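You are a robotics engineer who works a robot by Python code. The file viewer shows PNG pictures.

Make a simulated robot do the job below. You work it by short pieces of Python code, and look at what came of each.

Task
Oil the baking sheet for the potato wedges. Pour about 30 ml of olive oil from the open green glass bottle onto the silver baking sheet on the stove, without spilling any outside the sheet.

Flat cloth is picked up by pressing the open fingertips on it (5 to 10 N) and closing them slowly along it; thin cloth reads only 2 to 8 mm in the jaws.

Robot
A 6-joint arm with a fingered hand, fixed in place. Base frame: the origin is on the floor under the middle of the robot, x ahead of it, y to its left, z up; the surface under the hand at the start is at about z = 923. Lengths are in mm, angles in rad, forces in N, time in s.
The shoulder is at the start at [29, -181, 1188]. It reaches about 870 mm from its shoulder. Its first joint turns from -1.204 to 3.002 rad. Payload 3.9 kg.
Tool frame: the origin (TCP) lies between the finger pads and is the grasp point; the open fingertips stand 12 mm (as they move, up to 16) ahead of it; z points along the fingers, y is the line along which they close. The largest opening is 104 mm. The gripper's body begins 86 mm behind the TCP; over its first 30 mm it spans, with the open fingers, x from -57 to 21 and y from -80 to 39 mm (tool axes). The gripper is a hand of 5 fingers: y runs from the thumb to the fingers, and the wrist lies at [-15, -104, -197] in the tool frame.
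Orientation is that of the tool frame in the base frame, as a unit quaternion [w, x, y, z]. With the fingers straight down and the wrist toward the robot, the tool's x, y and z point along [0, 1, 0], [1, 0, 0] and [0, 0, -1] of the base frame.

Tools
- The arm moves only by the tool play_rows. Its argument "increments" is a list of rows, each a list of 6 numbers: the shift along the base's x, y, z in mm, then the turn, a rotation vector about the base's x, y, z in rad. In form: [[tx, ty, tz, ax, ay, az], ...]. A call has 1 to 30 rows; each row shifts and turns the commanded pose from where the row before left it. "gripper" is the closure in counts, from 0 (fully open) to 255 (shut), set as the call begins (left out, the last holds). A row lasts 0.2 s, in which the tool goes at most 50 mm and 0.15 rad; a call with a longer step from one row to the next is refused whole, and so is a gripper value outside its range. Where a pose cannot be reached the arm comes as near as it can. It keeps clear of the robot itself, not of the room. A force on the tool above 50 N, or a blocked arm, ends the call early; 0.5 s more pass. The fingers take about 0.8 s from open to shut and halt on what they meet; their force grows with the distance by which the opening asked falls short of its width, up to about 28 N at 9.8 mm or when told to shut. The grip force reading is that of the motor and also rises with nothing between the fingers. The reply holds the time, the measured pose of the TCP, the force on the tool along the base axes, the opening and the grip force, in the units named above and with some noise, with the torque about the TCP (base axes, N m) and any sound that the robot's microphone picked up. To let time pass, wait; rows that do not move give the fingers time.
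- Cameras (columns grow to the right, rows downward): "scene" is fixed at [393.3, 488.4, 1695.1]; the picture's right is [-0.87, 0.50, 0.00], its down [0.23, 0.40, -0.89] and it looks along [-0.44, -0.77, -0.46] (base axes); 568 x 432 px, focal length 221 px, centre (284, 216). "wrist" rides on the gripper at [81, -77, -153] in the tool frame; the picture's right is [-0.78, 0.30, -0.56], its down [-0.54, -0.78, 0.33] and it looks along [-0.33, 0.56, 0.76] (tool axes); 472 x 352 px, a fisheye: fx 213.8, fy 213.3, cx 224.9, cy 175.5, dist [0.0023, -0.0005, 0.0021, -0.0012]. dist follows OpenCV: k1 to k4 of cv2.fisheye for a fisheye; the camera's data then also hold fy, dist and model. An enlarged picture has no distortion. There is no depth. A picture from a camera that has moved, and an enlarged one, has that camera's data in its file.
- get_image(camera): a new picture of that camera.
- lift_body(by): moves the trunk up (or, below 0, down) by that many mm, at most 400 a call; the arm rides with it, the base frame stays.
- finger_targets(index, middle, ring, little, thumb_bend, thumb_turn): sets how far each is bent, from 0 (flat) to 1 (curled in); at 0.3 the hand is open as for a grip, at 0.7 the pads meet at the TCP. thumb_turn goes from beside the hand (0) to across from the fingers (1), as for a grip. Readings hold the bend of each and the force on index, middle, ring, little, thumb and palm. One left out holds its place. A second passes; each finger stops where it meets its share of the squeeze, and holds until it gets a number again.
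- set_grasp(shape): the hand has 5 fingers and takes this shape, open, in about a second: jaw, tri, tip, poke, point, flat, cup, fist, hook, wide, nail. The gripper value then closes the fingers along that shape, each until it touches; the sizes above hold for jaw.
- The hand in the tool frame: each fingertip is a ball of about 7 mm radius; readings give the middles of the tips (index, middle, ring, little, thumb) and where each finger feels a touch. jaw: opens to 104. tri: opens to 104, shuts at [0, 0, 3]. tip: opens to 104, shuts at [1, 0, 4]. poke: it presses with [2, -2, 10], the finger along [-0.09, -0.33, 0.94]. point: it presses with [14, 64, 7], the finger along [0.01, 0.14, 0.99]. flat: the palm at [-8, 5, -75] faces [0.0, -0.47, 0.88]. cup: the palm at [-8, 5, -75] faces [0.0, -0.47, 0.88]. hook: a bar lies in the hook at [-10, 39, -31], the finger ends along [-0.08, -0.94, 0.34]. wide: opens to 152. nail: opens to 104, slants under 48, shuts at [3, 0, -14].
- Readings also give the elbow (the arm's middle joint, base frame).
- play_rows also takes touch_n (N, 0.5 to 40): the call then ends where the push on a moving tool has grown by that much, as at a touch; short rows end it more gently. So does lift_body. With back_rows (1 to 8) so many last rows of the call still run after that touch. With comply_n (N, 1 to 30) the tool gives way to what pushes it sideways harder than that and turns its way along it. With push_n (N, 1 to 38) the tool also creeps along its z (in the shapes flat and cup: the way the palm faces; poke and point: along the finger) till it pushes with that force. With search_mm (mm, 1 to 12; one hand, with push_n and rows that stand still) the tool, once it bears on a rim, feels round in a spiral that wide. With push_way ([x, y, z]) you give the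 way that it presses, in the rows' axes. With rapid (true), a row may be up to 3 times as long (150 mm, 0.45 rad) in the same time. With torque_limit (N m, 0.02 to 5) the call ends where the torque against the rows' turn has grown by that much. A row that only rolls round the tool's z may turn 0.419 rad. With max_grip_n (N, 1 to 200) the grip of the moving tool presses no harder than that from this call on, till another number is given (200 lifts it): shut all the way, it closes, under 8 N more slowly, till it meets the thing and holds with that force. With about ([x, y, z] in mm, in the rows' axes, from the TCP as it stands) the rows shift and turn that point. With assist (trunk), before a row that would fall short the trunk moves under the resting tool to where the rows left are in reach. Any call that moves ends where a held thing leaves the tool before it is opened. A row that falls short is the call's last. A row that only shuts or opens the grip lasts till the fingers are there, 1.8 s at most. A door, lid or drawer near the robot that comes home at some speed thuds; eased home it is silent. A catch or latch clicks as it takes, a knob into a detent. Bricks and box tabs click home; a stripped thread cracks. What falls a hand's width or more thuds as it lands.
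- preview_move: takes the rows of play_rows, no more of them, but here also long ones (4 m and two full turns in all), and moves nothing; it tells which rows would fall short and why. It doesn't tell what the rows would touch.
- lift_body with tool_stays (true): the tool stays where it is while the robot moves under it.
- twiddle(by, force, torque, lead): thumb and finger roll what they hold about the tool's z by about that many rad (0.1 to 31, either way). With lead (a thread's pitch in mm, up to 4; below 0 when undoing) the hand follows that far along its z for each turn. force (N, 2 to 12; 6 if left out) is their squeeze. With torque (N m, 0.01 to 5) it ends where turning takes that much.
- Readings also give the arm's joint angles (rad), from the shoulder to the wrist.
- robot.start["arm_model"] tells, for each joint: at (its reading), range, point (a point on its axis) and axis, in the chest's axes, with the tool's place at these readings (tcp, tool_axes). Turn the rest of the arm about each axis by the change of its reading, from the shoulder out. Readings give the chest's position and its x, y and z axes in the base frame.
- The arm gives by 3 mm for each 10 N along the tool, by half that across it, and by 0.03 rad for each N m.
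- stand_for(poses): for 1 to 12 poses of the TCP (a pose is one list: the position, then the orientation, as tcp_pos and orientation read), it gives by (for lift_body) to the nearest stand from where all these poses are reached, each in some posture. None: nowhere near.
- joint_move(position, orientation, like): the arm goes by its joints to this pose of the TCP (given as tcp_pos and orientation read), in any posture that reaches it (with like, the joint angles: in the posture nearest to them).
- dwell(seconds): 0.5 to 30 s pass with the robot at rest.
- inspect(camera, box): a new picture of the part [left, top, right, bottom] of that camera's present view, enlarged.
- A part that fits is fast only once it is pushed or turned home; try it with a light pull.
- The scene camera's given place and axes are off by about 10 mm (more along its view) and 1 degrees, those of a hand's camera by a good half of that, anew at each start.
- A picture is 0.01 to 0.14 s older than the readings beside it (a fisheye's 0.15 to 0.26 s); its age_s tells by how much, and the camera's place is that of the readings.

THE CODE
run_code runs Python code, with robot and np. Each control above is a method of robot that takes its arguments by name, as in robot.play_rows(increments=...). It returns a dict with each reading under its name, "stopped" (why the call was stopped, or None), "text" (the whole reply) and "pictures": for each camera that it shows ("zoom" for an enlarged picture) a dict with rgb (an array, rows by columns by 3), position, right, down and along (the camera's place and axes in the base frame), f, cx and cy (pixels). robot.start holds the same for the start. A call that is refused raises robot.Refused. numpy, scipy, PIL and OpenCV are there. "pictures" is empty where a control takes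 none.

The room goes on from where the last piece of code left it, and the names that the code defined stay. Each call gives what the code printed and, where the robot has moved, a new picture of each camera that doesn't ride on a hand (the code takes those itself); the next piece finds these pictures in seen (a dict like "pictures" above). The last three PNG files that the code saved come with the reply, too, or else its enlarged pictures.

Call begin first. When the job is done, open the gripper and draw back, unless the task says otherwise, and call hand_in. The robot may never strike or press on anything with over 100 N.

Request:
begin()

```text
The code runs in /workdir/runs/start0.
time_s: 0.0
tcp_pos: [354.4, -496.5, 1260.3]
orientation: [0.0, 0.708, 0.707, 0.001]
ft_force: [-0.5, -0.7, 0.1]
ft_torque: [0.0, 0.02, 0.02]
grip_width: 103.4
grasp_force: 0.1
shape: jaw
bend: [0.3, 0.3, 0.3, 0.3, 0.3, 0.97]
finger forces: [0.0, 0.1, 0.0, 0.1, 0.0, 0.0]
fingertips: [[6.7, 57.8, 2.6], [-11.5, 59.0, 3.2], [-27.9, 58.8, -0.5], [-42.4, 56.9, -19.2], [0.2, -58.8, 1.8]]
joint angles: [0.799, 1.784, 0.0, 1.866, 1.796, -1.59, 0.286]
elbow: [6.0, -503.6, 1259.5]
trunk travel left (down, up): [-294.0, 163.0]
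chest position: [-10.8, -4.4, 1188.2]
chest axes: [[0.9975, 0.0005, -0.071], [-0.0002, 1.0, 0.0042], [0.071, -0.0042, 0.9975]]
at 0 s; pictures: scene
```

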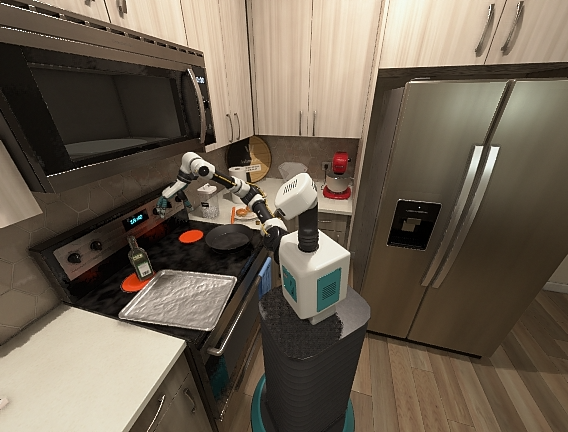

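```python
import json
from PIL import Image
print({k:v for k,v in robot.start.items() if k not in ('pictures','text')})
def save(p,name,scale=1):
    im=Image.fromarray(p['rgb'].astype(np.uint8))
    if scale!=1: im=im.resize((im.width*scale,im.height*scale),Image.LANCZOS)
    im.save(name)
def info(p):
    return {k:(np.round(v,4).tolist() if isinstance(v,(np.ndarray,list)) else v) for k,v in p.items() if k!='rgb'}
r=robot.get_image(camera='wrist'); w0=r['pictures']['wrist']; save(w0,'w0.png',2); print(info(w0))
r=robot.inspect(camera='scene',box=[90,200,270,340]); z0=r['pictures']['zoom']; save(z0,'z0.png'); print(info(z0), z0['rgb'].shape)
r=robot.inspect(camera='scene',box=[100,222,190,290]); z1=r['pictures']['zoom']; save(z1,'z1.png'); print(info(z1))
print(info(robot.start['pictures']['scene']))
```

```text
{'stopped': None, 'time_s': 0.0, 'tcp_pos': [354.4, -496.5, 1260.3], 'orientation': [0.0, 0.708, 0.707, 0.001], 'ft_force': [-0.5, -0.7, 0.1], 'ft_torque': [0.0, 0.02, 0.02], 'grip_width': 103.4, 'grasp_force': 0.1, 'shape': 'jaw', 'bend': [0.3, 0.3, 0.3, 0.3, 0.3, 0.97], 'finger forces': [0.0, 0.1, 0.0, 0.1, 0.0, 0.0], 'fingertips': [[6.7, 57.8, 2.6], [-11.5, 59.0, 3.2], [-27.9, 58.8, -0.5], [-42.4, 56.9, -19.2], [0.2, -58.8, 1.8]], 'joint angles': [0.799, 1.784, 0.0, 1.866, 1.796, -1.59, 0.286], 'elbow': [6.0, -503.6, 1259.5], 'trunk travel left (down, up)': [-294.0, 163.0], 'chest position': [-10.8, -4.4, 1188.2], 'chest axes': [[0.9975, 0.0005, -0.071], [-0.0002, 1.0, 0.0042], [0.071, -0.0042, 0.9975]], 'arm_model': {'at': [0.79988, 1.78408, 0.0, 1.86611, 1.79629, -1.5893, 0.28641], 'range': [[-1.15192, 2.96706], [-0.40143, 2.56563], [0.0, 0.0], [0.03491, 2.51327], [-2.86234, 2.86234], [-2.00713, 2.00713], [-3.00197, 3.00197]], 'point': [[39.7, -106.6, 1.5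], [39.7, -176.3, 1.8], [24.6, -273.3, 16.8], [10.2, -499.4, 73.4], [80.8, -499.5, 146.2], [240.4, -499.5, 290.5], [276.6, -499.8, 249.0]], 'axis': [[-0.0003, -1.0, 0.0042], [-0.6967, -0.0028, -0.7174], [0.0, 0.0, 0.0], [-0.701, 0.2148, 0.68], [0.7108, 0.287, 0.6422], [0.2126, -0.9579, 0.1928], [0.6572, -0.0058, -0.7537]], 'slides': [False, False, False, False, False, False, False], 'tcp': [358.7, -486.0, 101.1], 'tool_axes': [[0.0004, 1.0, -0.0074], [0.9975, 0.0001, 0.0713], [0.0713, -0.0074, -0.9974]]}}
{'position': [277.3, -415.3, 1411.0], 'right': [0.296, -0.7761, 0.5569], 'down': [-0.7774, -0.5344, -0.3318], 'along': [0.5551, -0.3347, -0.7615], 'f': 213.8, 'cx': 224.9, 'cy': 175.5, 'fy': 213.3, 'dist': [0.0023, -0.0005, 0.0021, -0.0012], 'model': 'fisheye', 'age_s': 0.205}
{'position': [393.3, 488.4, 1695.1], 'right': [-0.8669, 0.4985, 0.0], 'down': [0.2282, 0.3967, -0.8891], 'along': [-0.4433, -0.7708, -0.4577], 'f': 681.9, 'cx': 604.9, 'cy': 49.4, 'age_s': 0.067} (432, 568, 3)
{'position': [393.3, 488.4, 1695.1], 'right': [-0.8669, 0.4985, 0.0], 'down': [0.2282, 0.3967, -0.8891], 'along': [-0.4433, -0.7708, -0.4577], 'f': 1394.7, 'cx': 1161.2, 'cy': -36.4, 'age_s': 0.067}
{'position': [393.3, 488.4, 1695.1], 'right': [-0.8669, 0.4985, 0.0], 'down': [0.2282, 0.3967, -0.8891], 'along': [-0.4433, -0.7708, -0.4577], 'f': 221.0, 'cx': 284.0, 'cy': 216.0, 'age_s': 0.067}
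at 0 s; pictures: w0.png, z0.png, z1.png
```

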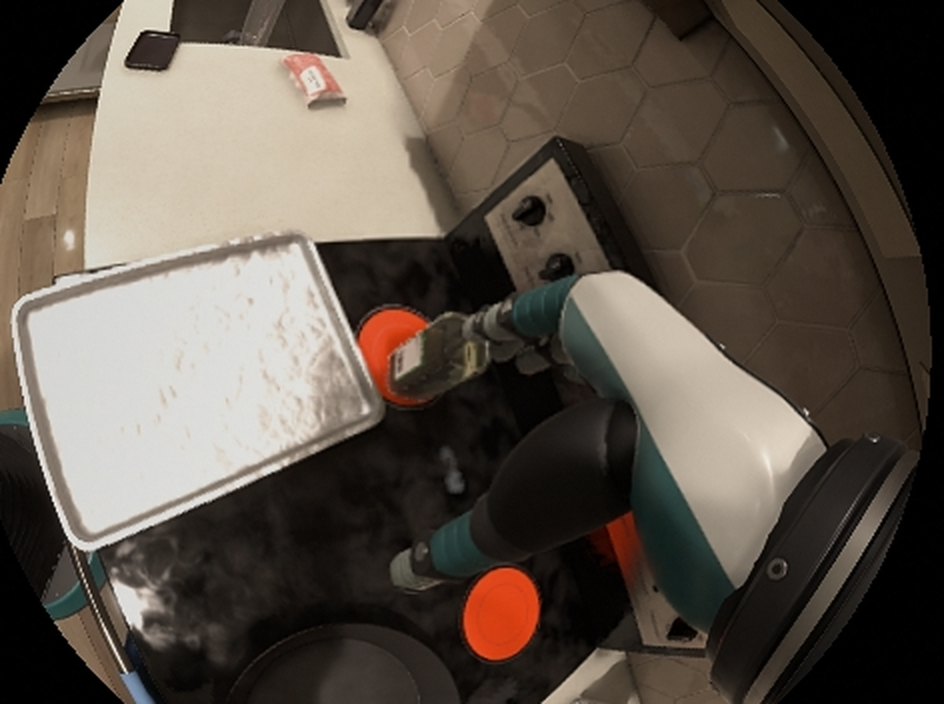

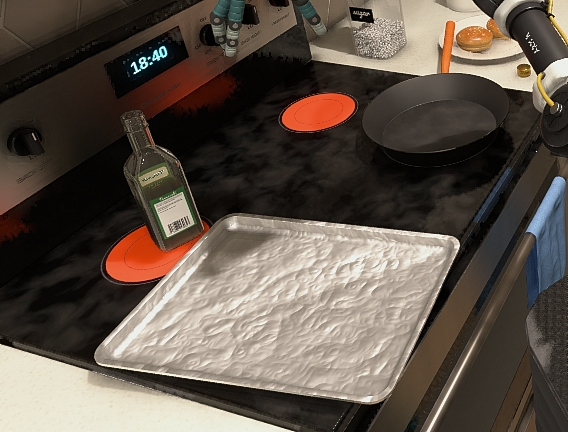

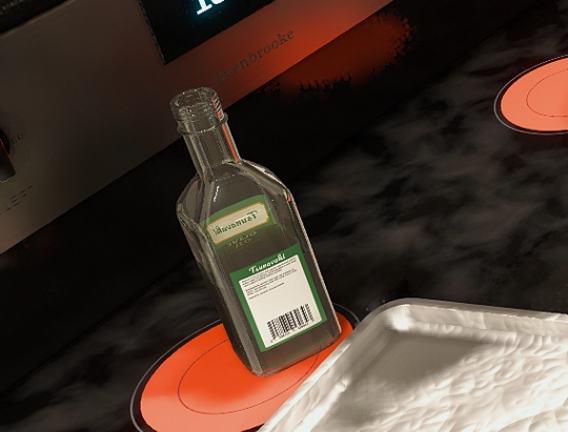

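```python
import cv2
from scipy.spatial.transform import Rotation as Rot
def ray(p,u,v):
    R=np.array([p['right'],p['down'],p['along']],float).T
    if p.get('model')=='fisheye':
        K=np.array([[p['f'],0,p['cx']],[0,p['fy'],p['cy']],[0,0,1]],float)
        x=(u-p['cx'])/p['f']; y=(v-p['cy'])/p['fy']; td=np.hypot(x,y); k=p['dist']; t=td
        for _ in range(20): t=td/(1+k[0]*t**2+k[1]*t**4+k[2]*t**6+k[3]*t**8)
        d=np.array([np.sin(t)*x/td,np.sin(t)*y/td,np.cos(t)])
    else:
        d=np.array([(u-p['cx'])/p['f'],(v-p['cy'])/p.get('fy',p['f']),1.0])
    d=R@d
    return np.array(p['position'],float),d/np.linalg.norm(d)
def onz(p,u,v,z):
    o,d=ray(p,u,v); return o+d*(z-o[2])/d[2]
def proj(p,X):
    R=np.array([p['right'],p['down'],p['along']],float)
    c=R@(np.array(X,float)-np.array(p['position']))
    if p.get('model')=='fisheye':
        r=np.hypot(c[0],c[1]); t=np.arctan2(r,c[2]); k=p['dist']
        td=t*(1+k[0]*t**2+k[1]*t**4+k[2]*t**6+k[3]*t**8)
        return np.array([p['cx']+p['f']*td*c[0]/r,p['cy']+p['fy']*td*c[1]/r])
    return np.array([p['cx']+p['f']*c[0]/c[2],p['cy']+p.get('fy',p['f'])*c[1]/c[2]])
def tri(rays):
    A=np.zeros((3,3));b=np.zeros(3)
    for o,d in rays:
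        M=np.eye(3)-np.outer(d,d);A+=M;b+=M@o
    X=np.linalg.solve(A,b)
    return X,[np.linalg.norm((np.eye(3)-np.outer(d,d))@(X-o)) for o,d in rays]
np.set_printoptions(precision=3,suppress=True,linewidth=150)
for n,(u,v),(a,b) in [('sheet back -y',(224,212),(384,412)),('front -y',(462,238),(80,552)),('front +y',(384,406),(8,303)),('back +y',(92,361),(306,230))]:
    print(n,onz(z0,u,v,940),onz(w0,a/2,b/2,940),tri([ray(z0,u,v),ray(w0,a/2,b/2)]))
print('bottle base',onz(z1,260,378,923),onz(z1,343,338,923),onz(z1,228,345,923))
print('burner',onz(z0,318,112,923),onz(w0,502/2,613/2,923), tri([ray(z0,318,112),ray(w0,502/2,613/2)]))
print('pan',onz(z0,437,118,960))
for i in range(3):
    r=robot.dwell(seconds=3); print(r['ft_force'],r['ft_torque'])
print(r['text'])
```

```text
sheet back -y [ 500.811 -587.988  940.   ] [ 485.352 -568.189  940.   ] (array([ 491.442, -569.103,  947.705]), [np.float64(8.953314848379891), np.float64(8.953314848379655)])
front -y [ 180.256 -333.173  940.   ] [ 170.802 -332.802  940.   ] (array([ 175.687, -333.313,  940.736]), [np.float64(4.606576917085807), np.float64(4.6065769170859205)])
front +y [ 358.001 -104.803  940.   ] [ 334.928 -108.297  940.   ] (array([ 346.67 , -106.472,  935.696]), [np.float64(11.241595675422248), np.float64(11.241595675422248)])
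back +y [ 666.879 -354.531  940.   ] [ 651.661 -357.046  940.   ] (array([ 663.998, -357.271,  933.022]), [np.float64(5.521266684093299), np.float64(5.521266684093444)])
bottle base [ 590.809 -554.483  923.   ] [ 533.584 -572.393  923.   ] [ 612.701 -608.728  923.   ]
burner [ 310.818 -863.214  923.   ] [ 301.736 -852.532  923.   ] (array([ 306.559, -848.269,  929.903]), [np.float64(5.314066012604632), np.float64(5.314066012604713)])
pan [ 115.337 -658.475  960.   ]
[-0.3, -0.4, 0.4] [0.01, 0.04, -0.01]
[1.0, 0.5, 0.2] [0.0, -0.03, 0.0]
[-0.1, -0.1, 0.4] [0.0, -0.02, 0.01]
time_s: 9.0
tcp_pos: [354.9, -496.1, 1260.0]
orientation: [0.0, 0.708, 0.707, 0.001]
ft_force: [-0.1, -0.1, 0.4]
mean force: [0.18, 0.05, 0.12]
ft_torque: [0.0, -0.02, 0.01]
grip_width: 103.4
grasp_force: 0.0
shape: jaw
bend: [0.3, 0.3, 0.3, 0.3, 0.3, 0.97]
finger forces: [0.0, 0.0, 0.0, 0.0, 0.1, 0.0]
fingertips: [[6.7, 57.8, 2.6], [-11.5, 59.0, 3.2], [-27.9, 58.8, -0.5], [-42.4, 56.9, -19.2], [0.2, -58.8, 1.8]]
joint angles: [0.796, 1.785, 0.0, 1.866, 1.798, -1.585, 0.286]
elbow: [5.0, -505.8, 1260.2]
trunk travel left (down, up): [-294.0, 163.0]
chest position: [-10.8, -4.3, 1188.2]
chest axes: [[0.9975, 0.0003, -0.071], [0.0, 1.0, 0.0042], [0.071, -0.0042, 0.9975]]
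at 9 s; pictures: scene
```

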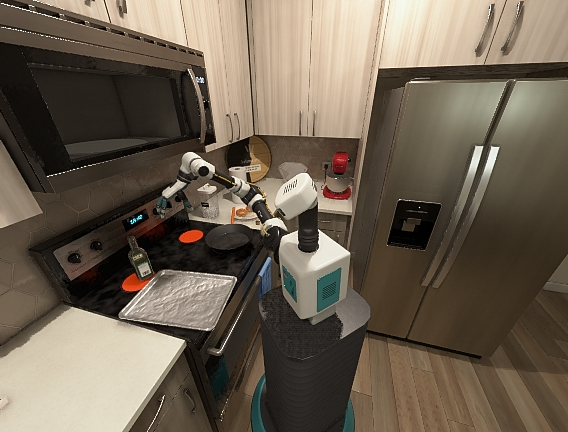

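```python
import time
t0=time.time()
for s in [3,3,3,10,10,10,30,30,30]:
    r=robot.dwell(seconds=s); print(s,r['mean force'],r['time_s'])
print(time.time()-t0)
r=robot.inspect(camera='scene',box=[118,228,166,284]); z2=r['pictures']['zoom']; save(z2,'z2.png',2); print(info(z2),z2['rgb'].shape)
r=robot.inspect(camera='wrist',box=[170,130,280,220]); z3=r['pictures']['zoom']; save(z3,'z3.png',2); print(info(z3),z3['rgb'].shape)
```

```text
3 [-0.13, -0.04, 0.07] 12.0
3 [0.0, 0.09, -0.01] 15.0
3 [-0.05, 0.1, -0.2] 18.0
10 [-0.04, 0.03, 0.01] 28.0
10 [-0.06, -0.01, 0.09] 38.0
10 [0.04, 0.08, -0.02] 48.0
30 [0.01, 0.03, 0.0] 78.0
30 [0.04, 0.03, 0.03] 108.0
30 [-0.04, -0.03, -0.01] 138.0
167.42305374145508
{'position': [393.3, 488.4, 1695.1], 'right': [-0.8669, 0.4985, 0.0], 'down': [0.2282, 0.3967, -0.8891], 'along': [-0.4433, -0.7708, -0.4577], 'f': 1704.8, 'cx': 1379.4, 'cy': -92.6, 'age_s': 0.081} (432, 568, 3)
{'position': [277.8, -415.1, 1410.8], 'right': [0.2958, -0.7767, 0.5561], 'down': [-0.7775, -0.5339, -0.3324], 'along': [0.555, -0.334, -0.7618], 'f': 883.4, 'cx': 235.6, 'cy': 238.2, 'age_s': 0.218} (472, 472, 3)
at 138 s; pictures: scene, z2.png, z3.png
```

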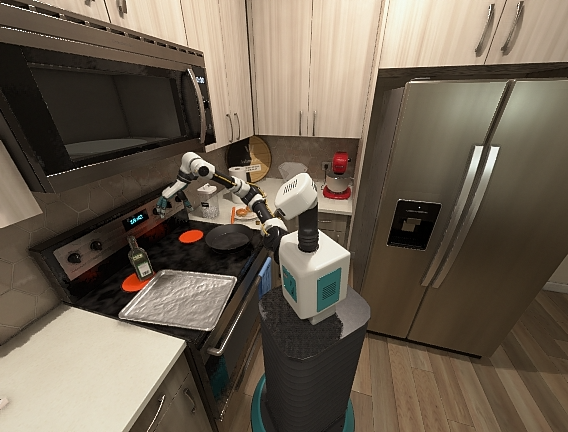

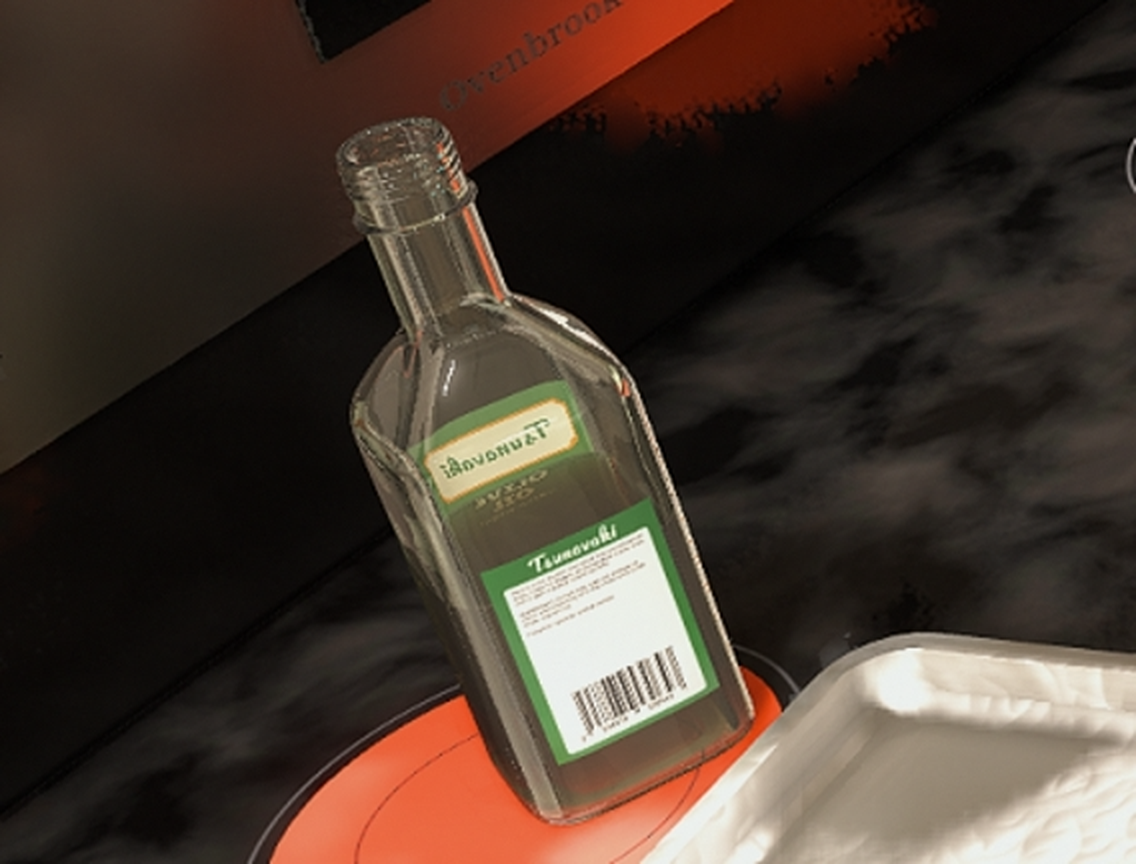

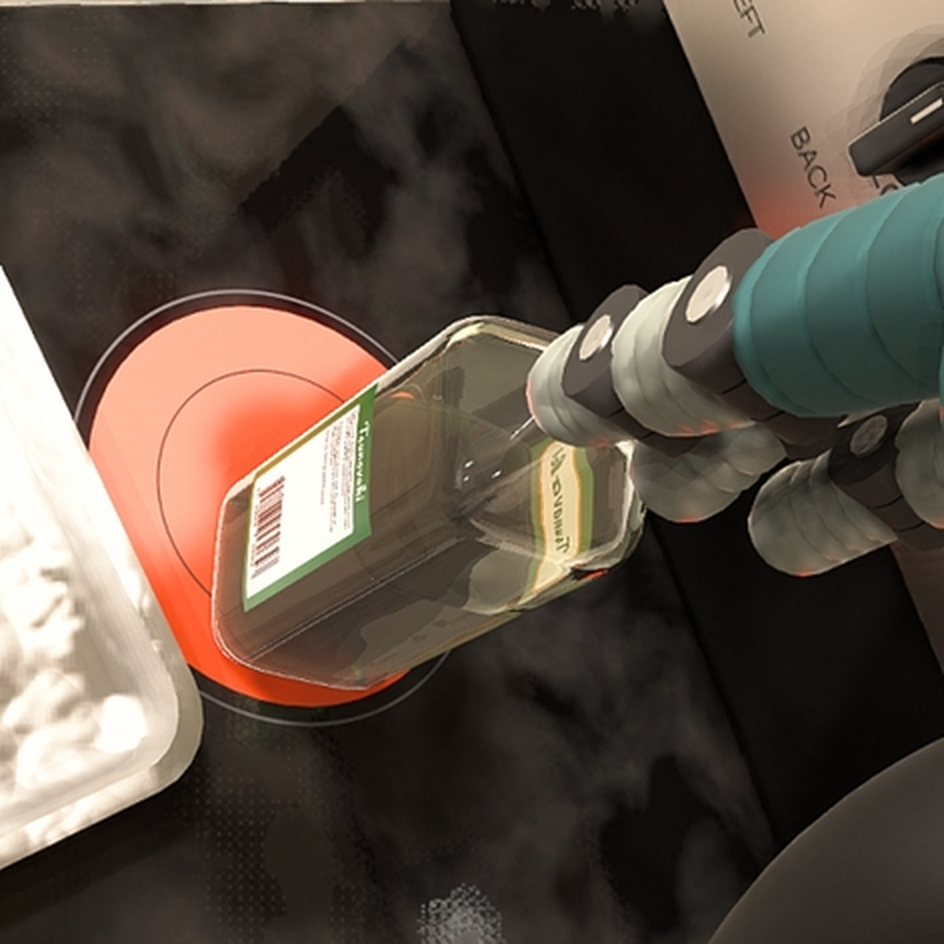

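```python
from scipy.optimize import least_squares
AM=robot.start['arm_model']
at=np.array(AM['at']);P=np.array(AM['point']);AX=np.array(AM['axis']);RNG=np.array(AM['range'])
T0=np.array(AM['tcp']);R0=np.array(AM['tool_axes']).T
def q2R(q): return Rot.from_quat([q[1],q[2],q[3],q[0]]).as_matrix()
def R2q(R):
    q=Rot.from_matrix(R).as_quat(); return [q[3],q[0],q[1],q[2]]
def fk(q,cp,ca):
    R=np.eye(3);t=np.zeros(3);pts=[]
    for i in range(7):
        pts.append(R@P[i]+t)
        if i==2: continue
        Ri=Rot.from_rotvec(AX[i]/np.linalg.norm(AX[i])*(q[i]-at[i])).as_matrix()
        t=R@(P[i]-Ri@P[i])+t; R=R@Ri
    C=np.array(ca).T
    return C@(R@T0+t)+cp, C@R@R0, np.array([C@p+cp for p in pts])
cp0=np.array(r['chest position']) if 'chest position' in r else np.array(robot.start['chest position']); ca0=robot.start['chest axes']
p,R,pts=fk(robot.start['joint angles'],cp0,ca0); print(p,R,pts,sep='\n'); print(q2R(robot.start['orientation']))
IDX=[0,1,3,4,5,6]
def ik(p,R,q0,cp=None,ca=None):
    cp=cp0 if cp is None else cp; ca=ca0 if ca is None else ca
    def f(x):
        q=np.zeros(7);q[IDX]=x; pp,RR,_=fk(q,cp,ca)
        return np.r_[pp-p,200*Rot.from_matrix(RR@R.T).as_rotvec()]
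    x0=np.clip(np.array(q0)[IDX],RNG[IDX,0]+1e-3,RNG[IDX,1]-1e-3)
    s=least_squares(f,x0,bounds=(RNG[IDX,0],RNG[IDX,1]))
    q=np.zeros(7);q[IDX]=s.x
    return q,np.linalg.norm(s.fun)
r=robot.inspect(camera='scene',box=[0,160,240,342]); z4=r['pictures']['zoom']; save(z4,'z4.png',2); print(info(z4),z4['rgb'].shape)
r=robot.inspect(camera='scene',box=[0,20,280,233]); z5=r['pictures']['zoom']; save(z5,'z5.png',2); print(info(z5),z5['rgb'].shape)
```

```text
[ 354.234 -490.78  1261.186]
[[-0.     1.    -0.001]
 [ 1.     0.    -0.004]
 [-0.004 -0.001 -1.   ]]
[[  28.929 -110.986 1186.43 ]
 [  28.964 -180.688 1186.436]
 [  15.005 -277.76  1202.07 ]
 [   4.767 -504.109 1258.597]
 [  80.417 -504.49  1326.137]
 [ 249.966 -505.038 1458.613]
 [ 283.065 -505.167 1414.598]]
[[ 0.001  1.     0.001]
 [ 1.    -0.001  0.001]
 [ 0.001  0.001 -1.   ]]
{'position': [393.3, 488.4, 1695.1], 'right': [-0.8669, 0.4985, 0.0], 'down': [0.2282, 0.3967, -0.8891], 'along': [-0.4433, -0.7708, -0.4577], 'f': 523.0, 'cx': 672.1, 'cy': 133.2, 'age_s': 0.081} (432, 568, 3)
{'position': [393.3, 488.4, 1695.1], 'right': [-0.8669, 0.4985, 0.0], 'down': [0.2282, 0.3967, -0.8891], 'along': [-0.4433, -0.7708, -0.4577], 'f': 448.2, 'cx': 576.0, 'cy': 397.5, 'age_s': 0.081} (432, 568, 3)
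at 138 s; pictures: z4.png, z5.png
```

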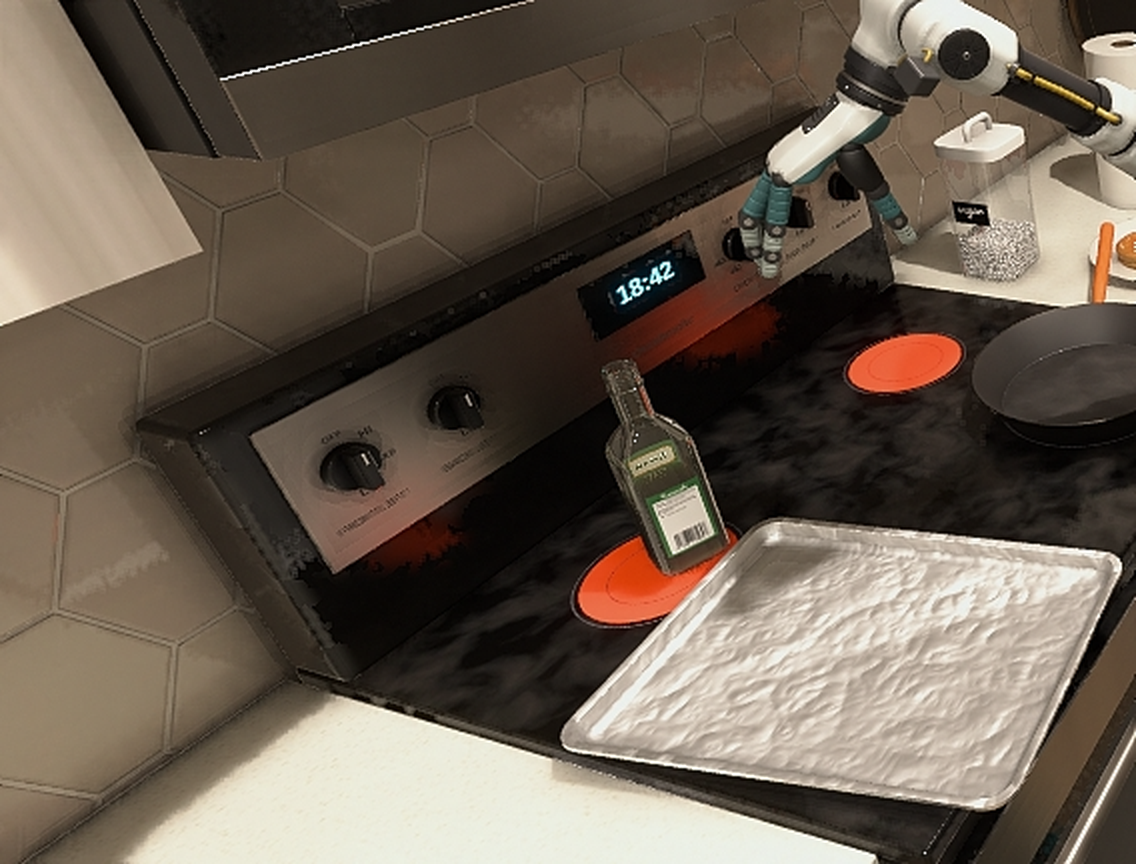

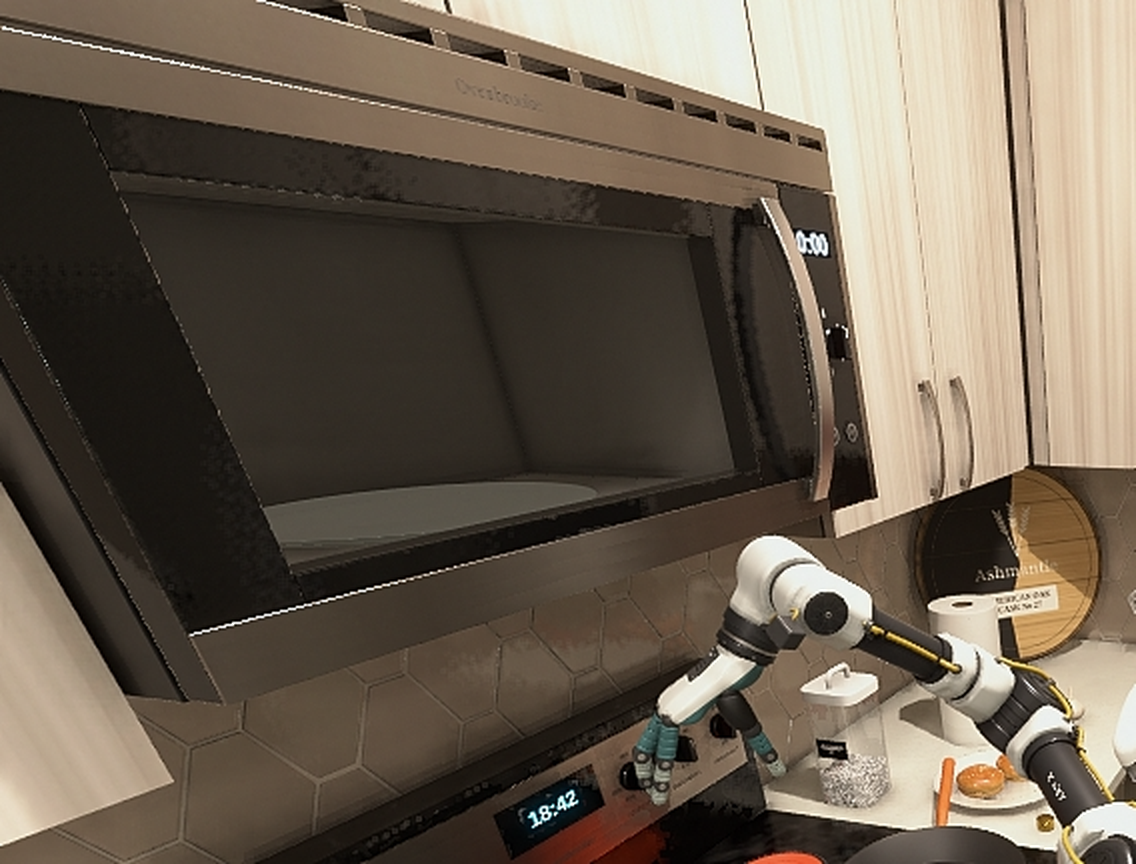

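```python
a=onz(z4,352/2,680/2,923); b=onz(z4,893/2,285/2,923); c=onz(z4,298/2,680/2,923); d=onz(z4,875/2,855/2,923)
print('panel foot',a,b,'wall',c,'counter front',d)
u=(a-b)/np.linalg.norm(a-b); n=np.array([u[1],-u[0],0]); print(u,n,np.degrees(np.arctan2(u[1],u[0])))
print('panel',a@n,b@n,'wall',c@n,'bottle',np.array([575,-580,0])@n,'front',d@n, 'u',a@u,b@u,np.array([575,-580,0])@u)
# microwave left bottom front corner: assume in plane u = a@u
def onplane(p,uu,vv,N,k):
    o,dd=ray(p,uu,vv); return o+dd*(k-o@N)/(dd@N)
for nm,pp,uv,k in [('mw left',z5,(222/2,703/2),a@u),('mw left door',z5,(190/2,633/2),a@u),('mw right',z5,(835/2,540/2),b@u),('mw right door',z5,(877/2,498/2),b@u),('panel top',z4,(180/2,437/2),a@u)]:
    X=onplane(pp,*uv,u,k); print(nm,X,X@n)
def sideR(az,pitch=0,roll=0):
    z=np.array([np.cos(az),np.sin(az),0]);x=np.array([0,0,1.]);y=np.cross(z,x)
    R=np.c_[x,y,z]
    R=Rot.from_rotvec(y*pitch).as_matrix()@R   # pitch>0: z toward x (up)
    return R@Rot.from_rotvec([0,0,roll]).as_matrix()
rng=np.random.default_rng(0)
def allik(p,R,cp=None,n=12):
    sols=[]
    for i in range(n):
        q0=rng.uniform(RNG[:,0],RNG[:,1]); q,e=ik(p,R,q0,cp)
        if e<1 and not any(np.abs(q-s).max()<0.05 for s in sols): sols.append(q)
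    return sols
for az in [18,-72]:
  for pitch in [0,-20]:
    R=sideR(np.radians(az),np.radians(pitch))
    for q in allik(np.array([570,-580,1010.]),R):
        print(az,pitch,q,fk(q,cp0,ca0)[2][[3,5]].round(0).tolist())
```

```text
panel foot [ 840.998 -548.496  923.   ] [  286.825 -1107.584   923.   ] wall [ 883.697 -573.05   923.   ] counter front [ 452.918 -133.127  923.   ]
[0.704 0.71  0.   ] [ 0.71  -0.704  0.   ] 45.252958057477635
panel 983.4241584266667 983.4241584266667 wall 1031.0349332532428 bottle 816.6847635707387 front 415.3907254651219 u 202.48989113072258 -584.7111602608798 -7.141214981125529
mw left [ 678.502 -387.429 1453.55 ] 754.6288108100605
mw left door [ 675.922 -384.872 1506.8  ] 750.9963774518542
mw right [ 120.95  -943.167 1418.526] 749.8705094118897
mw right door [  63.708 -886.428 1482.565] 669.2730087984678
panel top [ 862.045 -569.358 1189.504] 1013.058375845427
18 0 [ 0.049  1.142  0.     1.229 -1.859 -0.162 -1.68 ] [[56.0, -482.0, 1048.0], [350.0, -542.0, 995.0]]
18 0 [0.012 1.261 0.    1.552 2.638 0.321 0.206] [[53.0, -496.0, 1084.0], [350.0, -542.0, 995.0]]
18 -20 [ 0.024  1.116  0.     1.57   0.141 -0.423  2.389] [[52.0, -478.0, 1040.0], [357.0, -540.0, 1063.0]]
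18 -20 [ 0.05   1.382  0.     1.393 -2.431  0.289 -1.078] [[58.0, -506.0, 1124.0], [357.0, -539.0, 1063.0]]
18 -20 [-0.624  1.782  0.     1.362 -0.914 -0.371 -2.027] [[96.0, -504.0, 1220.0], [357.0, -539.0, 1063.0]]
18 -20 [-0.585  2.007  0.     1.609  2.826  0.532  0.7  ] [[138.0, -481.0, 1279.0], [357.0, -539.0, 1063.0]]
-72 0 [ 1.028  0.315  0.     0.776  1.734  1.674 -0.184] [[303.0, -283.0, 1030.0], [608.0, -360.0, 995.0]]
-72 -20 [ 1.054  0.369  0.     0.924  2.006  1.783 -0.535] [[302.0, -300.0, 1040.0], [611.0, -367.0, 1063.0]]
at 138 s; pictures: none, as the robot has not moved
```

```python
def jac(q,cp=None,ca=None):
    cp=cp0 if cp is None else cp; ca=ca0 if ca is None else ca
    p,R,_=fk(q,cp,ca);J=[]
    for i in IDX:
        qq=np.array(q,float);qq[i]+=1e-5;pp,RR,_=fk(qq,cp,ca)
        J.append(np.r_[pp-p,300*Rot.from_matrix(RR@R.T).as_rotvec()]/1e-5)
    return np.array(J).T
def smin(q): return np.linalg.svd(jac(q))[1][-1]
for dz in [0,150,-100]:
  cp=cp0+[0,0,dz]
  for az,pitch in [(18,0),(18,-15),(18,-30),(18,-45),(-72,0),(-72,-20),(-72,-40)]:
    R=sideR(np.radians(az),np.radians(pitch))
    for q in allik(np.array([570,-580,1020.]),R,cp,10):
        print(dz,az,pitch,q.round(2),fk(q,cp,ca0)[2][[3,5]].round(0).tolist(),round(smin(q)))
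```

```text
0 18 0 [ 0.04  1.16  0.    1.24 -1.77 -0.16 -1.75] [[55.0, -484.0, 1053.0], [350.0, -542.0, 1005.0]] 20
0 18 0 [0.   1.3  0.   1.57 2.67 0.33 0.21] [[53.0, -499.0, 1094.0], [350.0, -542.0, 1005.0]] 38
0 18 -15 [-0.59  1.98  0.    1.63  2.72  0.6   0.82] [[133.0, -484.0, 1272.0], [353.0, -541.0, 1057.0]] 39
0 18 -15 [ 0.01  1.11  0.    1.53 -0.05 -0.33  2.62] [[49.0, -477.0, 1039.0], [353.0, -541.0, 1057.0]] 28
0 18 -15 [ 0.02  1.42  0.    1.45 -2.72  0.26 -0.7 ] [[56.0, -508.0, 1134.0], [353.0, -541.0, 1057.0]] 15
0 18 -30 [ 0.1   1.16  0.    1.65  0.42 -0.66  2.07] [[63.0, -484.0, 1056.0], [368.0, -536.0, 1106.0]] 40
0 18 -30 [ 0.16  1.37  0.    1.38 -2.2   0.5  -1.45] [[64.0, -505.0, 1123.0], [368.0, -536.0, 1106.0]] 40
0 18 -45 [-0.49  2.04  0.    1.3  -1.78  0.27 -1.19] [[134.0, -475.0, 1298.0], [395.0, -527.0, 1149.0]] 27
0 18 -45 [ 0.43  1.23  0.    1.35 -2.27  0.92 -1.77] [[96.0, -493.0, 1094.0], [395.0, -527.0, 1149.0]] 68
0 18 -45 [ 0.39  1.02  0.    1.63  0.52 -1.09  1.63] [[111.0, -463.0, 1031.0], [395.0, -527.0, 1149.0]] 62
0 -72 0 [ 1.02  0.32  0.    0.82  1.73  1.68 -0.22] [[302.0, -284.0, 1028.0], [608.0, -360.0, 1005.0]] 46
0 -72 0 [ 1.13  0.28  0.    0.21 -1.42 -1.62 -2.86] [[322.0, -271.0, 1058.0], [608.0, -360.0, 1005.0]] 22
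0 -72 -20 [ 1.13  0.28  0.    0.45 -1.15 -1.67  3.  ] [[321.0, -271.0, 1057.0], [611.0, -367.0, 1073.0]] 46
0 -72 -20 [ 1.06  0.37  0.    0.95  2.    1.79 -0.56] [[303.0, -301.0, 1042.0], [611.0, -367.0, 1073.0]] 61
0 -72 -40 [ 1.31  0.3   0.    0.31 -0.93 -1.73  2.77] [[338.0, -277.0, 1113.0], [620.0, -395.0, 1135.0]] 29
0 -72 -40 [ 1.23  0.43  0.    0.79  2.21  1.89 -0.76] [[317.0, -317.0, 1093.0], [620.0, -395.0, 1135.0]] 48
150 18 0 [0.15 0.79 0.   1.27 1.55 0.18 0.82] [[78.0, -415.0, 1107.0], [350.0, -542.0, 1005.0]] 14
150 18 0 [ 0.22  0.88  0.    0.94 -2.79 -0.3  -1.03] [[89.0, -435.0, 1132.0], [350.0, -542.0, 1005.0]] 41
150 18 -30 [ 0.16  0.8   0.    1.36  0.22 -0.43  1.88] [[79.0, -418.0, 1110.0], [368.0, -536.0, 1106.0]] 60
150 18 -30 [ 0.18  1.01  0.    1.13 -2.23  0.29 -1.79] [[77.0, -462.0, 1166.0], [368.0, -536.0, 1106.0]] 24
150 18 -45 [ 0.29  1.03  0.    1.19 -2.4   0.64 -1.81] [[96.0, -464.0, 1176.0], [395.0, -527.0, 1149.0]] 62
150 18 -45 [-1.1   2.11  0.    1.21 -0.63 -0.31 -2.08] [[196.0, -465.0, 1375.0], [395.0, -527.0, 1149.0]] 27
150 18 -45 [ 0.27  0.8   0.    1.41  0.32 -0.78  1.6 ] [[104.0, -417.0, 1116.0], [395.0, -527.0, 1149.0]] 92
-100 18 -30 [ 0.08  1.47  0.    1.72  0.63 -0.69  2.2 ] [[59.0, -510.0, 1054.0], [368.0, -536.0, 1106.0]] 6
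-100 18 -30 [ 0.16  1.4   0.    1.72  0.64 -0.75  2.1 ] [[64.0, -507.0, 1032.0], [368.0, -536.0, 1106.0]] 6
-100 18 -45 [-0.17  1.88  0.    1.68  0.92 -0.64  2.23] [[82.0, -496.0, 1177.0], [395.0, -527.0, 1149.0]] 66
-100 18 -45 [ 0.68  1.01  0.    1.63  0.57 -1.34  1.48] [[155.0, -460.0, 958.0], [395.0, -527.0, 1149.0]] 58
-100 -72 0 [ 1.06  0.34  0.    1.06  1.71  1.7  -0.5 ] [[306.0, -292.0, 941.0], [608.0, -360.0, 1005.0]] 69
-100 -72 -20 [ 1.17  0.38  0.    1.06  1.93  1.84 -0.78] [[317.0, -303.0, 975.0], [611.0, -367.0, 1073.0]] 71
-100 -72 -20 [ 1.23  0.29  0.    0.58 -1.2  -1.73  2.78] [[332.0, -276.0, 988.0], [611.0, -367.0, 1073.0]] 59
-100 -72 -40 [ 1.48  0.3   0.    0.31 -1.   -1.8   2.63] [[346.0, -279.0, 1065.0], [620.0, -395.0, 1135.0]] 30
at 138 s; pictures: none, as the robot has not moved
```

```python
cp=cp0+[0,0,120]
SC=np.array([420,-340,0.])
def pourpose(az,pitch,mode,tilt,mouth,hm=115):
    R=sideR(az,pitch)
    f=np.array([np.cos(az),np.sin(az),0]); rt=np.array([np.sin(az),-np.cos(az),0])
    d={'B':rt,'A':-rt,'C':f}[mode]
    axis=np.cross([0,0,1],d); Rt=Rot.from_rotvec(axis*tilt).as_matrix()
    return mouth-Rt@np.array([0,0,hm]),Rt@R,d
qg,e=ik(np.array([570,-580,1020.]),sideR(np.radians(18),np.radians(-30)),[0.16,0.8,0,1.36,0.22,-0.43,1.88],cp);print(qg,e,smin(qg))
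def follow(q,p0,R0_,p1,R1,n=8):
    rv=Rot.from_matrix(R1@R0_.T).as_rotvec();out=[]
    for s in np.linspace(0,1,n+1)[1:]:
        q,e=ik(p0+(p1-p0)*s,Rot.from_rotvec(rv*s).as_matrix()@R0_,q,cp);out.append((q,e,smin(q)))
    return out
Rg=sideR(np.radians(18),np.radians(-30))
o=follow(qg,np.array([570,-580,1020.]),Rg,np.array([570,-580,1100.]),Rg,4); ql=o[-1][0]; print([round(x[2]) for x in o],ql)
for mode,azs in [('B',[0,18,35,53]),('C',[-37,-20,0,18]),('A',[-37,0,18])]:
  for az in azs:
    a_=np.radians(az);pt=np.radians(-30)
    _,_,d=pourpose(a_,pt,mode,0,SC)
    pu=SC-d*70+[0,0,1090];Ru=sideR(a_,pt)
    o=follow(ql,np.array([570,-580,1100.]),Rg,pu,Ru,6);q=o[-1][0]
    s1=min(x[2] for x in o);e1=max(x[1] for x in o);ss=[];ee=[]
    for t in range(10,111,10):
        _,R,_=pourpose(a_,pt,mode,np.radians(t),SC)
        q,e=ik(pu-[0,0,min(t,80)*0.6],R,q,cp);ss.append(round(smin(q)));ee.append(e)
        if t==90:q90=q
    print(mode,az,'carry',round(s1),round(e1,1),'pour',ss,round(max(ee),1),q90.round(2),fk(q90,cp,ca0)[2][[3,5]].round(0).tolist())
```

```text
[ 0.14   0.865  0.     1.438  0.247 -0.491  1.918] 2.5753848844348554e-13 64.3792941083718
[65, 64, 60, 55] [ 0.111  1.056  0.     1.593  0.352 -0.618  2.02 ]
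B 0 carry 26 10.9 pour [75, 71, 63, 54, 46, 31, 34, 43, 53, 8, 0] 56.4 [-0.3   0.5   0.    2.45  0.45 -1.05  3.  ] [[-47.0, -340.0, 1025.0], [246.0, -294.0, 1126.0]]
B 18 carry 0 32.7 pour [14, 11, 7, 3, 3, 10, 17, 7, 1, 4, 10] 55.5 [-0.62  1.5   0.    2.26  1.15 -0.14  3.  ] [[38.0, -511.0, 1270.0], [282.0, -386.0, 1112.0]]
B 35 carry 0 36.2 pour [6, 6, 5, 3, 0, 0, 2, 3, 5, 11, 19] 66.4 [-0.49  1.79  0.    1.91  2.86 -0.66  1.4 ] [[93.0, -504.0, 1352.0], [311.0, -461.0, 1133.0]]
B 53 carry 0 72.9 pour [1, 1, 0, 1, 0, 0, 0, 0, 3, 39, 56] 87.8 [-0.44  1.78  0.    1.83  2.75 -0.94  1.31] [[88.0, -505.0, 1350.0], [325.0, -492.0, 1146.0]]
C -37 carry 36 27.4 pour [98, 96, 104, 106, 108, 110, 113, 116, 120, 125, 132] 192.2 [ 0.3  -0.35  0.    1.9  -1.41 -2.01  1.14] [[129.0, -68.0, 1010.0], [372.0, -120.0, 1187.0]]
C -20 carry 0 9.8 pour [75, 77, 85, 93, 100, 108, 115, 124, 131, 139, 144] 144.5 [ 0.33 -0.24  0.    1.86 -1.38 -2.01  0.88] [[139.0, -101.0, 1003.0], [383.0, -141.0, 1182.0]]
C 0 carry 0 20.4 pour [63, 60, 57, 70, 84, 98, 112, 126, 139, 149, 150] 87.0 [ 0.35 -0.13  0.    1.86 -1.26 -2.01  0.63] [[149.0, -139.0, 999.0], [389.0, -172.0, 1185.0]]
C 18 carry 0 45.6 pour [1, 6, 35, 30, 9, 1, 63, 69, 71, 73, 76] 79.8 [-0.61  2.57  0.    2.36  1.41 -1.13  2.35] [[227.0, -361.0, 1503.0], [367.0, -270.0, 1234.0]]
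A -37 carry 34 0.0 pour [125, 134, 139, 140, 139, 138, 135, 133, 130, 128, 126] 0.0 [-0.15  0.23  0.    1.58 -2.07 -1.39  1.99] [[-13.0, -255.0, 985.0], [287.0, -220.0, 938.0]]
A 0 carry 0 11.9 pour [50, 68, 83, 93, 101, 106, 110, 112, 112, 110, 108] 0.0 [-0.3   0.6   0.    1.59 -2.08 -1.12  2.58] [[-43.0, -366.0, 1040.0], [242.0, -324.0, 938.0]]
A 18 carry 0 26.7 pour [0, 0, 41, 65, 87, 94, 97, 100, 101, 100, 98] 12.3 [-0.29  0.75  0.    1.5  -2.22 -1.07  2.97] [[-29.0, -407.0, 1070.0], [246.0, -380.0, 938.0]]
at 138 s; pictures: none, as the robot has not moved
```

```python
AXn=np.array([a/np.linalg.norm(a) if np.linalg.norm(a)>0 else a for a in AX])
KK=[np.array([[0,-a[2],a[1]],[a[2],0,-a[0]],[-a[1],a[0],0]]) for a in AXn];K2=[k@k for k in KK]
I3=np.eye(3)
U_,_,V_=np.linalg.svd(R0);R0o=U_@V_
def orth(M):
    U,_,V=np.linalg.svd(M);return U@V
C0=orth(np.array(ca0).T)
def fkj(q,cp,C=None):
    C=C0 if C is None else C
    R=C.copy();t=np.array(cp,float);pts=[];axs=[]
    for i in IDX:
        pts.append(R@P[i]+t);axs.append(R@AXn[i])
        d=q[i]-at[i];Ri=I3+np.sin(d)*KK[i]+(1-np.cos(d))*K2[i]
        t=R@(P[i]-Ri@P[i])+t;R=R@Ri
    p=R@T0+t;pts=np.array(pts);axs=np.array(axs)
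    J=np.vstack([np.cross(axs,p-pts).T,300*axs.T])
    return p,R@R0o,pts,J
def rv(M):
    v=np.array([M[2,1]-M[1,2],M[0,2]-M[2,0],M[1,0]-M[0,1]])/2;s=np.linalg.norm(v);c=(np.trace(M)-1)/2
    return v if s<1e-9 else v/s*np.arctan2(s,c)
def RV(v): return Rot.from_rotvec(v).as_matrix()
def ik2(p,R,q,cp,it=25,C=None):
    q=np.array(q,float)
    for k in range(it):
        pp,RR,pts,J=fkj(q,cp,C);e=np.r_[p-pp,300*rv(R@RR.T)];en=np.linalg.norm(e)
        if en<0.05:break
        dq=J.T@np.linalg.solve(J@J.T+(4+en*2)*np.eye(6),e)
        m=np.abs(dq).max()
        if m>0.4:dq*=0.4/m
        q[IDX]=np.clip(q[IDX]+dq,RNG[IDX,0],RNG[IDX,1])
    return q,en,np.linalg.svd(J,compute_uv=False)[-1],pts
def marg(q): return min((q[IDX]-RNG[IDX,0]).min(),(RNG[IDX,1]-q[IDX]).min())
def sols(p,R,cp,n=14):
    out=[]
    for i in range(n):
        q,e,s,pts=ik2(p,R,rng.uniform(RNG[:,0],RNG[:,1]),cp,50)
        if e<0.5 and not any(np.abs(q-x).max()<0.08 for x in out):out.append(q)
    return out
t0=time.time();res=[]
for dz in [-100,30,160]:
  cp=cp0+[0,0,dz]
  for pitch in [-10,-30]:
    for mode in 'ABC':
      for az in range(-110,70,20):
        a_=np.radians(az);pt=np.radians(pitch)
        _,_,d=pourpose(a_,pt,mode,0,SC)
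        zt={'A':1110,'B':1040,'C':1030}[mode]
        pu=SC+[25,-20,0]-d*50+[0,0,zt]
        _,R,_=pourpose(a_,pt,mode,np.radians(100),SC)
        for q in sols(pu,R,cp,5):
            q100=q.copy();ms=1e9;mm=9;ok=True;mz=1e9
            for t in range(100,-1,-10):
                _,R,_=pourpose(a_,pt,mode,np.radians(t),SC)
                q,e,s,pts=ik2(pu+[0,0,max(0,1090-zt)*max(0,80-t)/80],R,q,cp)
                ms=min(ms,s);mm=min(mm,marg(q));mz=min(mz,pts[4][2])
                if e>1:ok=False;break
            if ok and ms>25: res.append((dz,pitch,mode,az,round(ms),round(mm,2),round(mz),q100.round(2),q.round(2)))
print(time.time()-t0)
for x in res:
    if x[5]>0.1: print(*x)
```

```text
22.481783390045166
-100 -10 A -70 112 0.16 1004 [ 0.3   0.16  0.    2.1  -1.78 -1.    0.78] [ 0.82 -0.05  0.    1.76 -1.78 -1.85  2.09]
-100 -10 A -50 72 0.26 1004 [ 0.14  0.46  0.    2.25 -1.41 -0.97  0.92] [ 0.73 -0.06  0.    2.03 -1.52 -1.65  1.92]
30 -10 A -70 72 0.19 1004 [ 0.02 -0.1   0.    2.29  1.05  0.91 -2.18] [ 0.48 -0.18  0.    2.15  1.24  1.76 -1.07]
30 -10 A -70 134 0.12 1004 [ 0.05  0.18  0.    1.91 -1.99 -1.19  1.24] [ 0.51 -0.07  0.    1.73 -1.69 -1.89  2.44]
30 -10 A -50 118 0.34 1004 [-0.12  0.43  0.    2.03 -1.78 -1.07  1.47] [ 0.36 -0.06  0.    2.   -1.49 -1.6   2.32]
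30 -10 A -30 74 0.3 1004 [-0.33  0.85  0.    2.04 -1.61 -1.12  1.85] [ 0.22  0.06  0.    2.21 -1.14 -1.44  2.2 ]
30 -30 A -50 134 0.12 992 [ 0.07  0.26  0.    1.84 -1.99 -1.23  1.32] [ 0.56 -0.03  0.    1.99 -1.35 -1.89  1.94]
30 -30 A -30 102 0.21 992 [-0.09  0.48  0.    1.94 -1.82 -1.1   1.57] [ 0.46  0.08  0.    2.21 -1.01 -1.8   1.78]
30 -30 A -10 52 0.12 992 [-0.24  0.81  0.    1.94 -1.7  -1.08  1.94] [ 0.31  0.41  0.    2.39 -0.47 -1.82  1.87]
160 -10 A -70 127 0.11 1004 [-0.02  0.14  0.    1.56 -2.13 -1.39  1.63] [ 0.32 -0.08  0.    1.53 -1.57 -1.9   2.86]
160 -10 A -70 112 0.15 1004 [-0.05 -0.1   0.    1.91  0.84  1.17 -1.76] [ 0.29 -0.12  0.    1.97  1.41  1.86 -0.7 ]
160 -10 A -30 115 0.31 1004 [-0.29  0.57  0.    1.69 -2.04 -1.1   2.23] [-0.05  0.08  0.    1.98 -1.25 -1.27  2.69]
160 -10 A -30 71 0.16 1004 [-0.33  0.38  0.    2.07  1.1   0.9  -1.26] [-0.08  0.39  0.    2.35  2.19  1.59 -0.68]
160 -10 A -10 63 0.15 1004 [-0.38  0.61  0.    1.97  1.    0.88 -0.81] [-0.23  0.91  0.    2.37  2.62  1.48 -0.33]
160 -10 A -10 95 0.19 1004 [-0.34  0.81  0.    1.6  -2.13 -1.07  2.67] [-0.22  0.36  0.    2.08 -0.94 -1.05  2.73]
160 -10 A 10 44 0.14 1004 [-0.3   0.7   0.    1.73  0.64  0.91 -0.19] [-0.45  1.42  0.    2.3   2.72  1.21  0.15]
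160 -30 A -10 81 0.29 992 [-0.21  0.56  0.    1.59 -2.11 -1.12  2.31] [-0.06  0.34  0.    2.22 -0.61 -1.4   2.18]
at 138 s; pictures: none, as the robot has not moved
```

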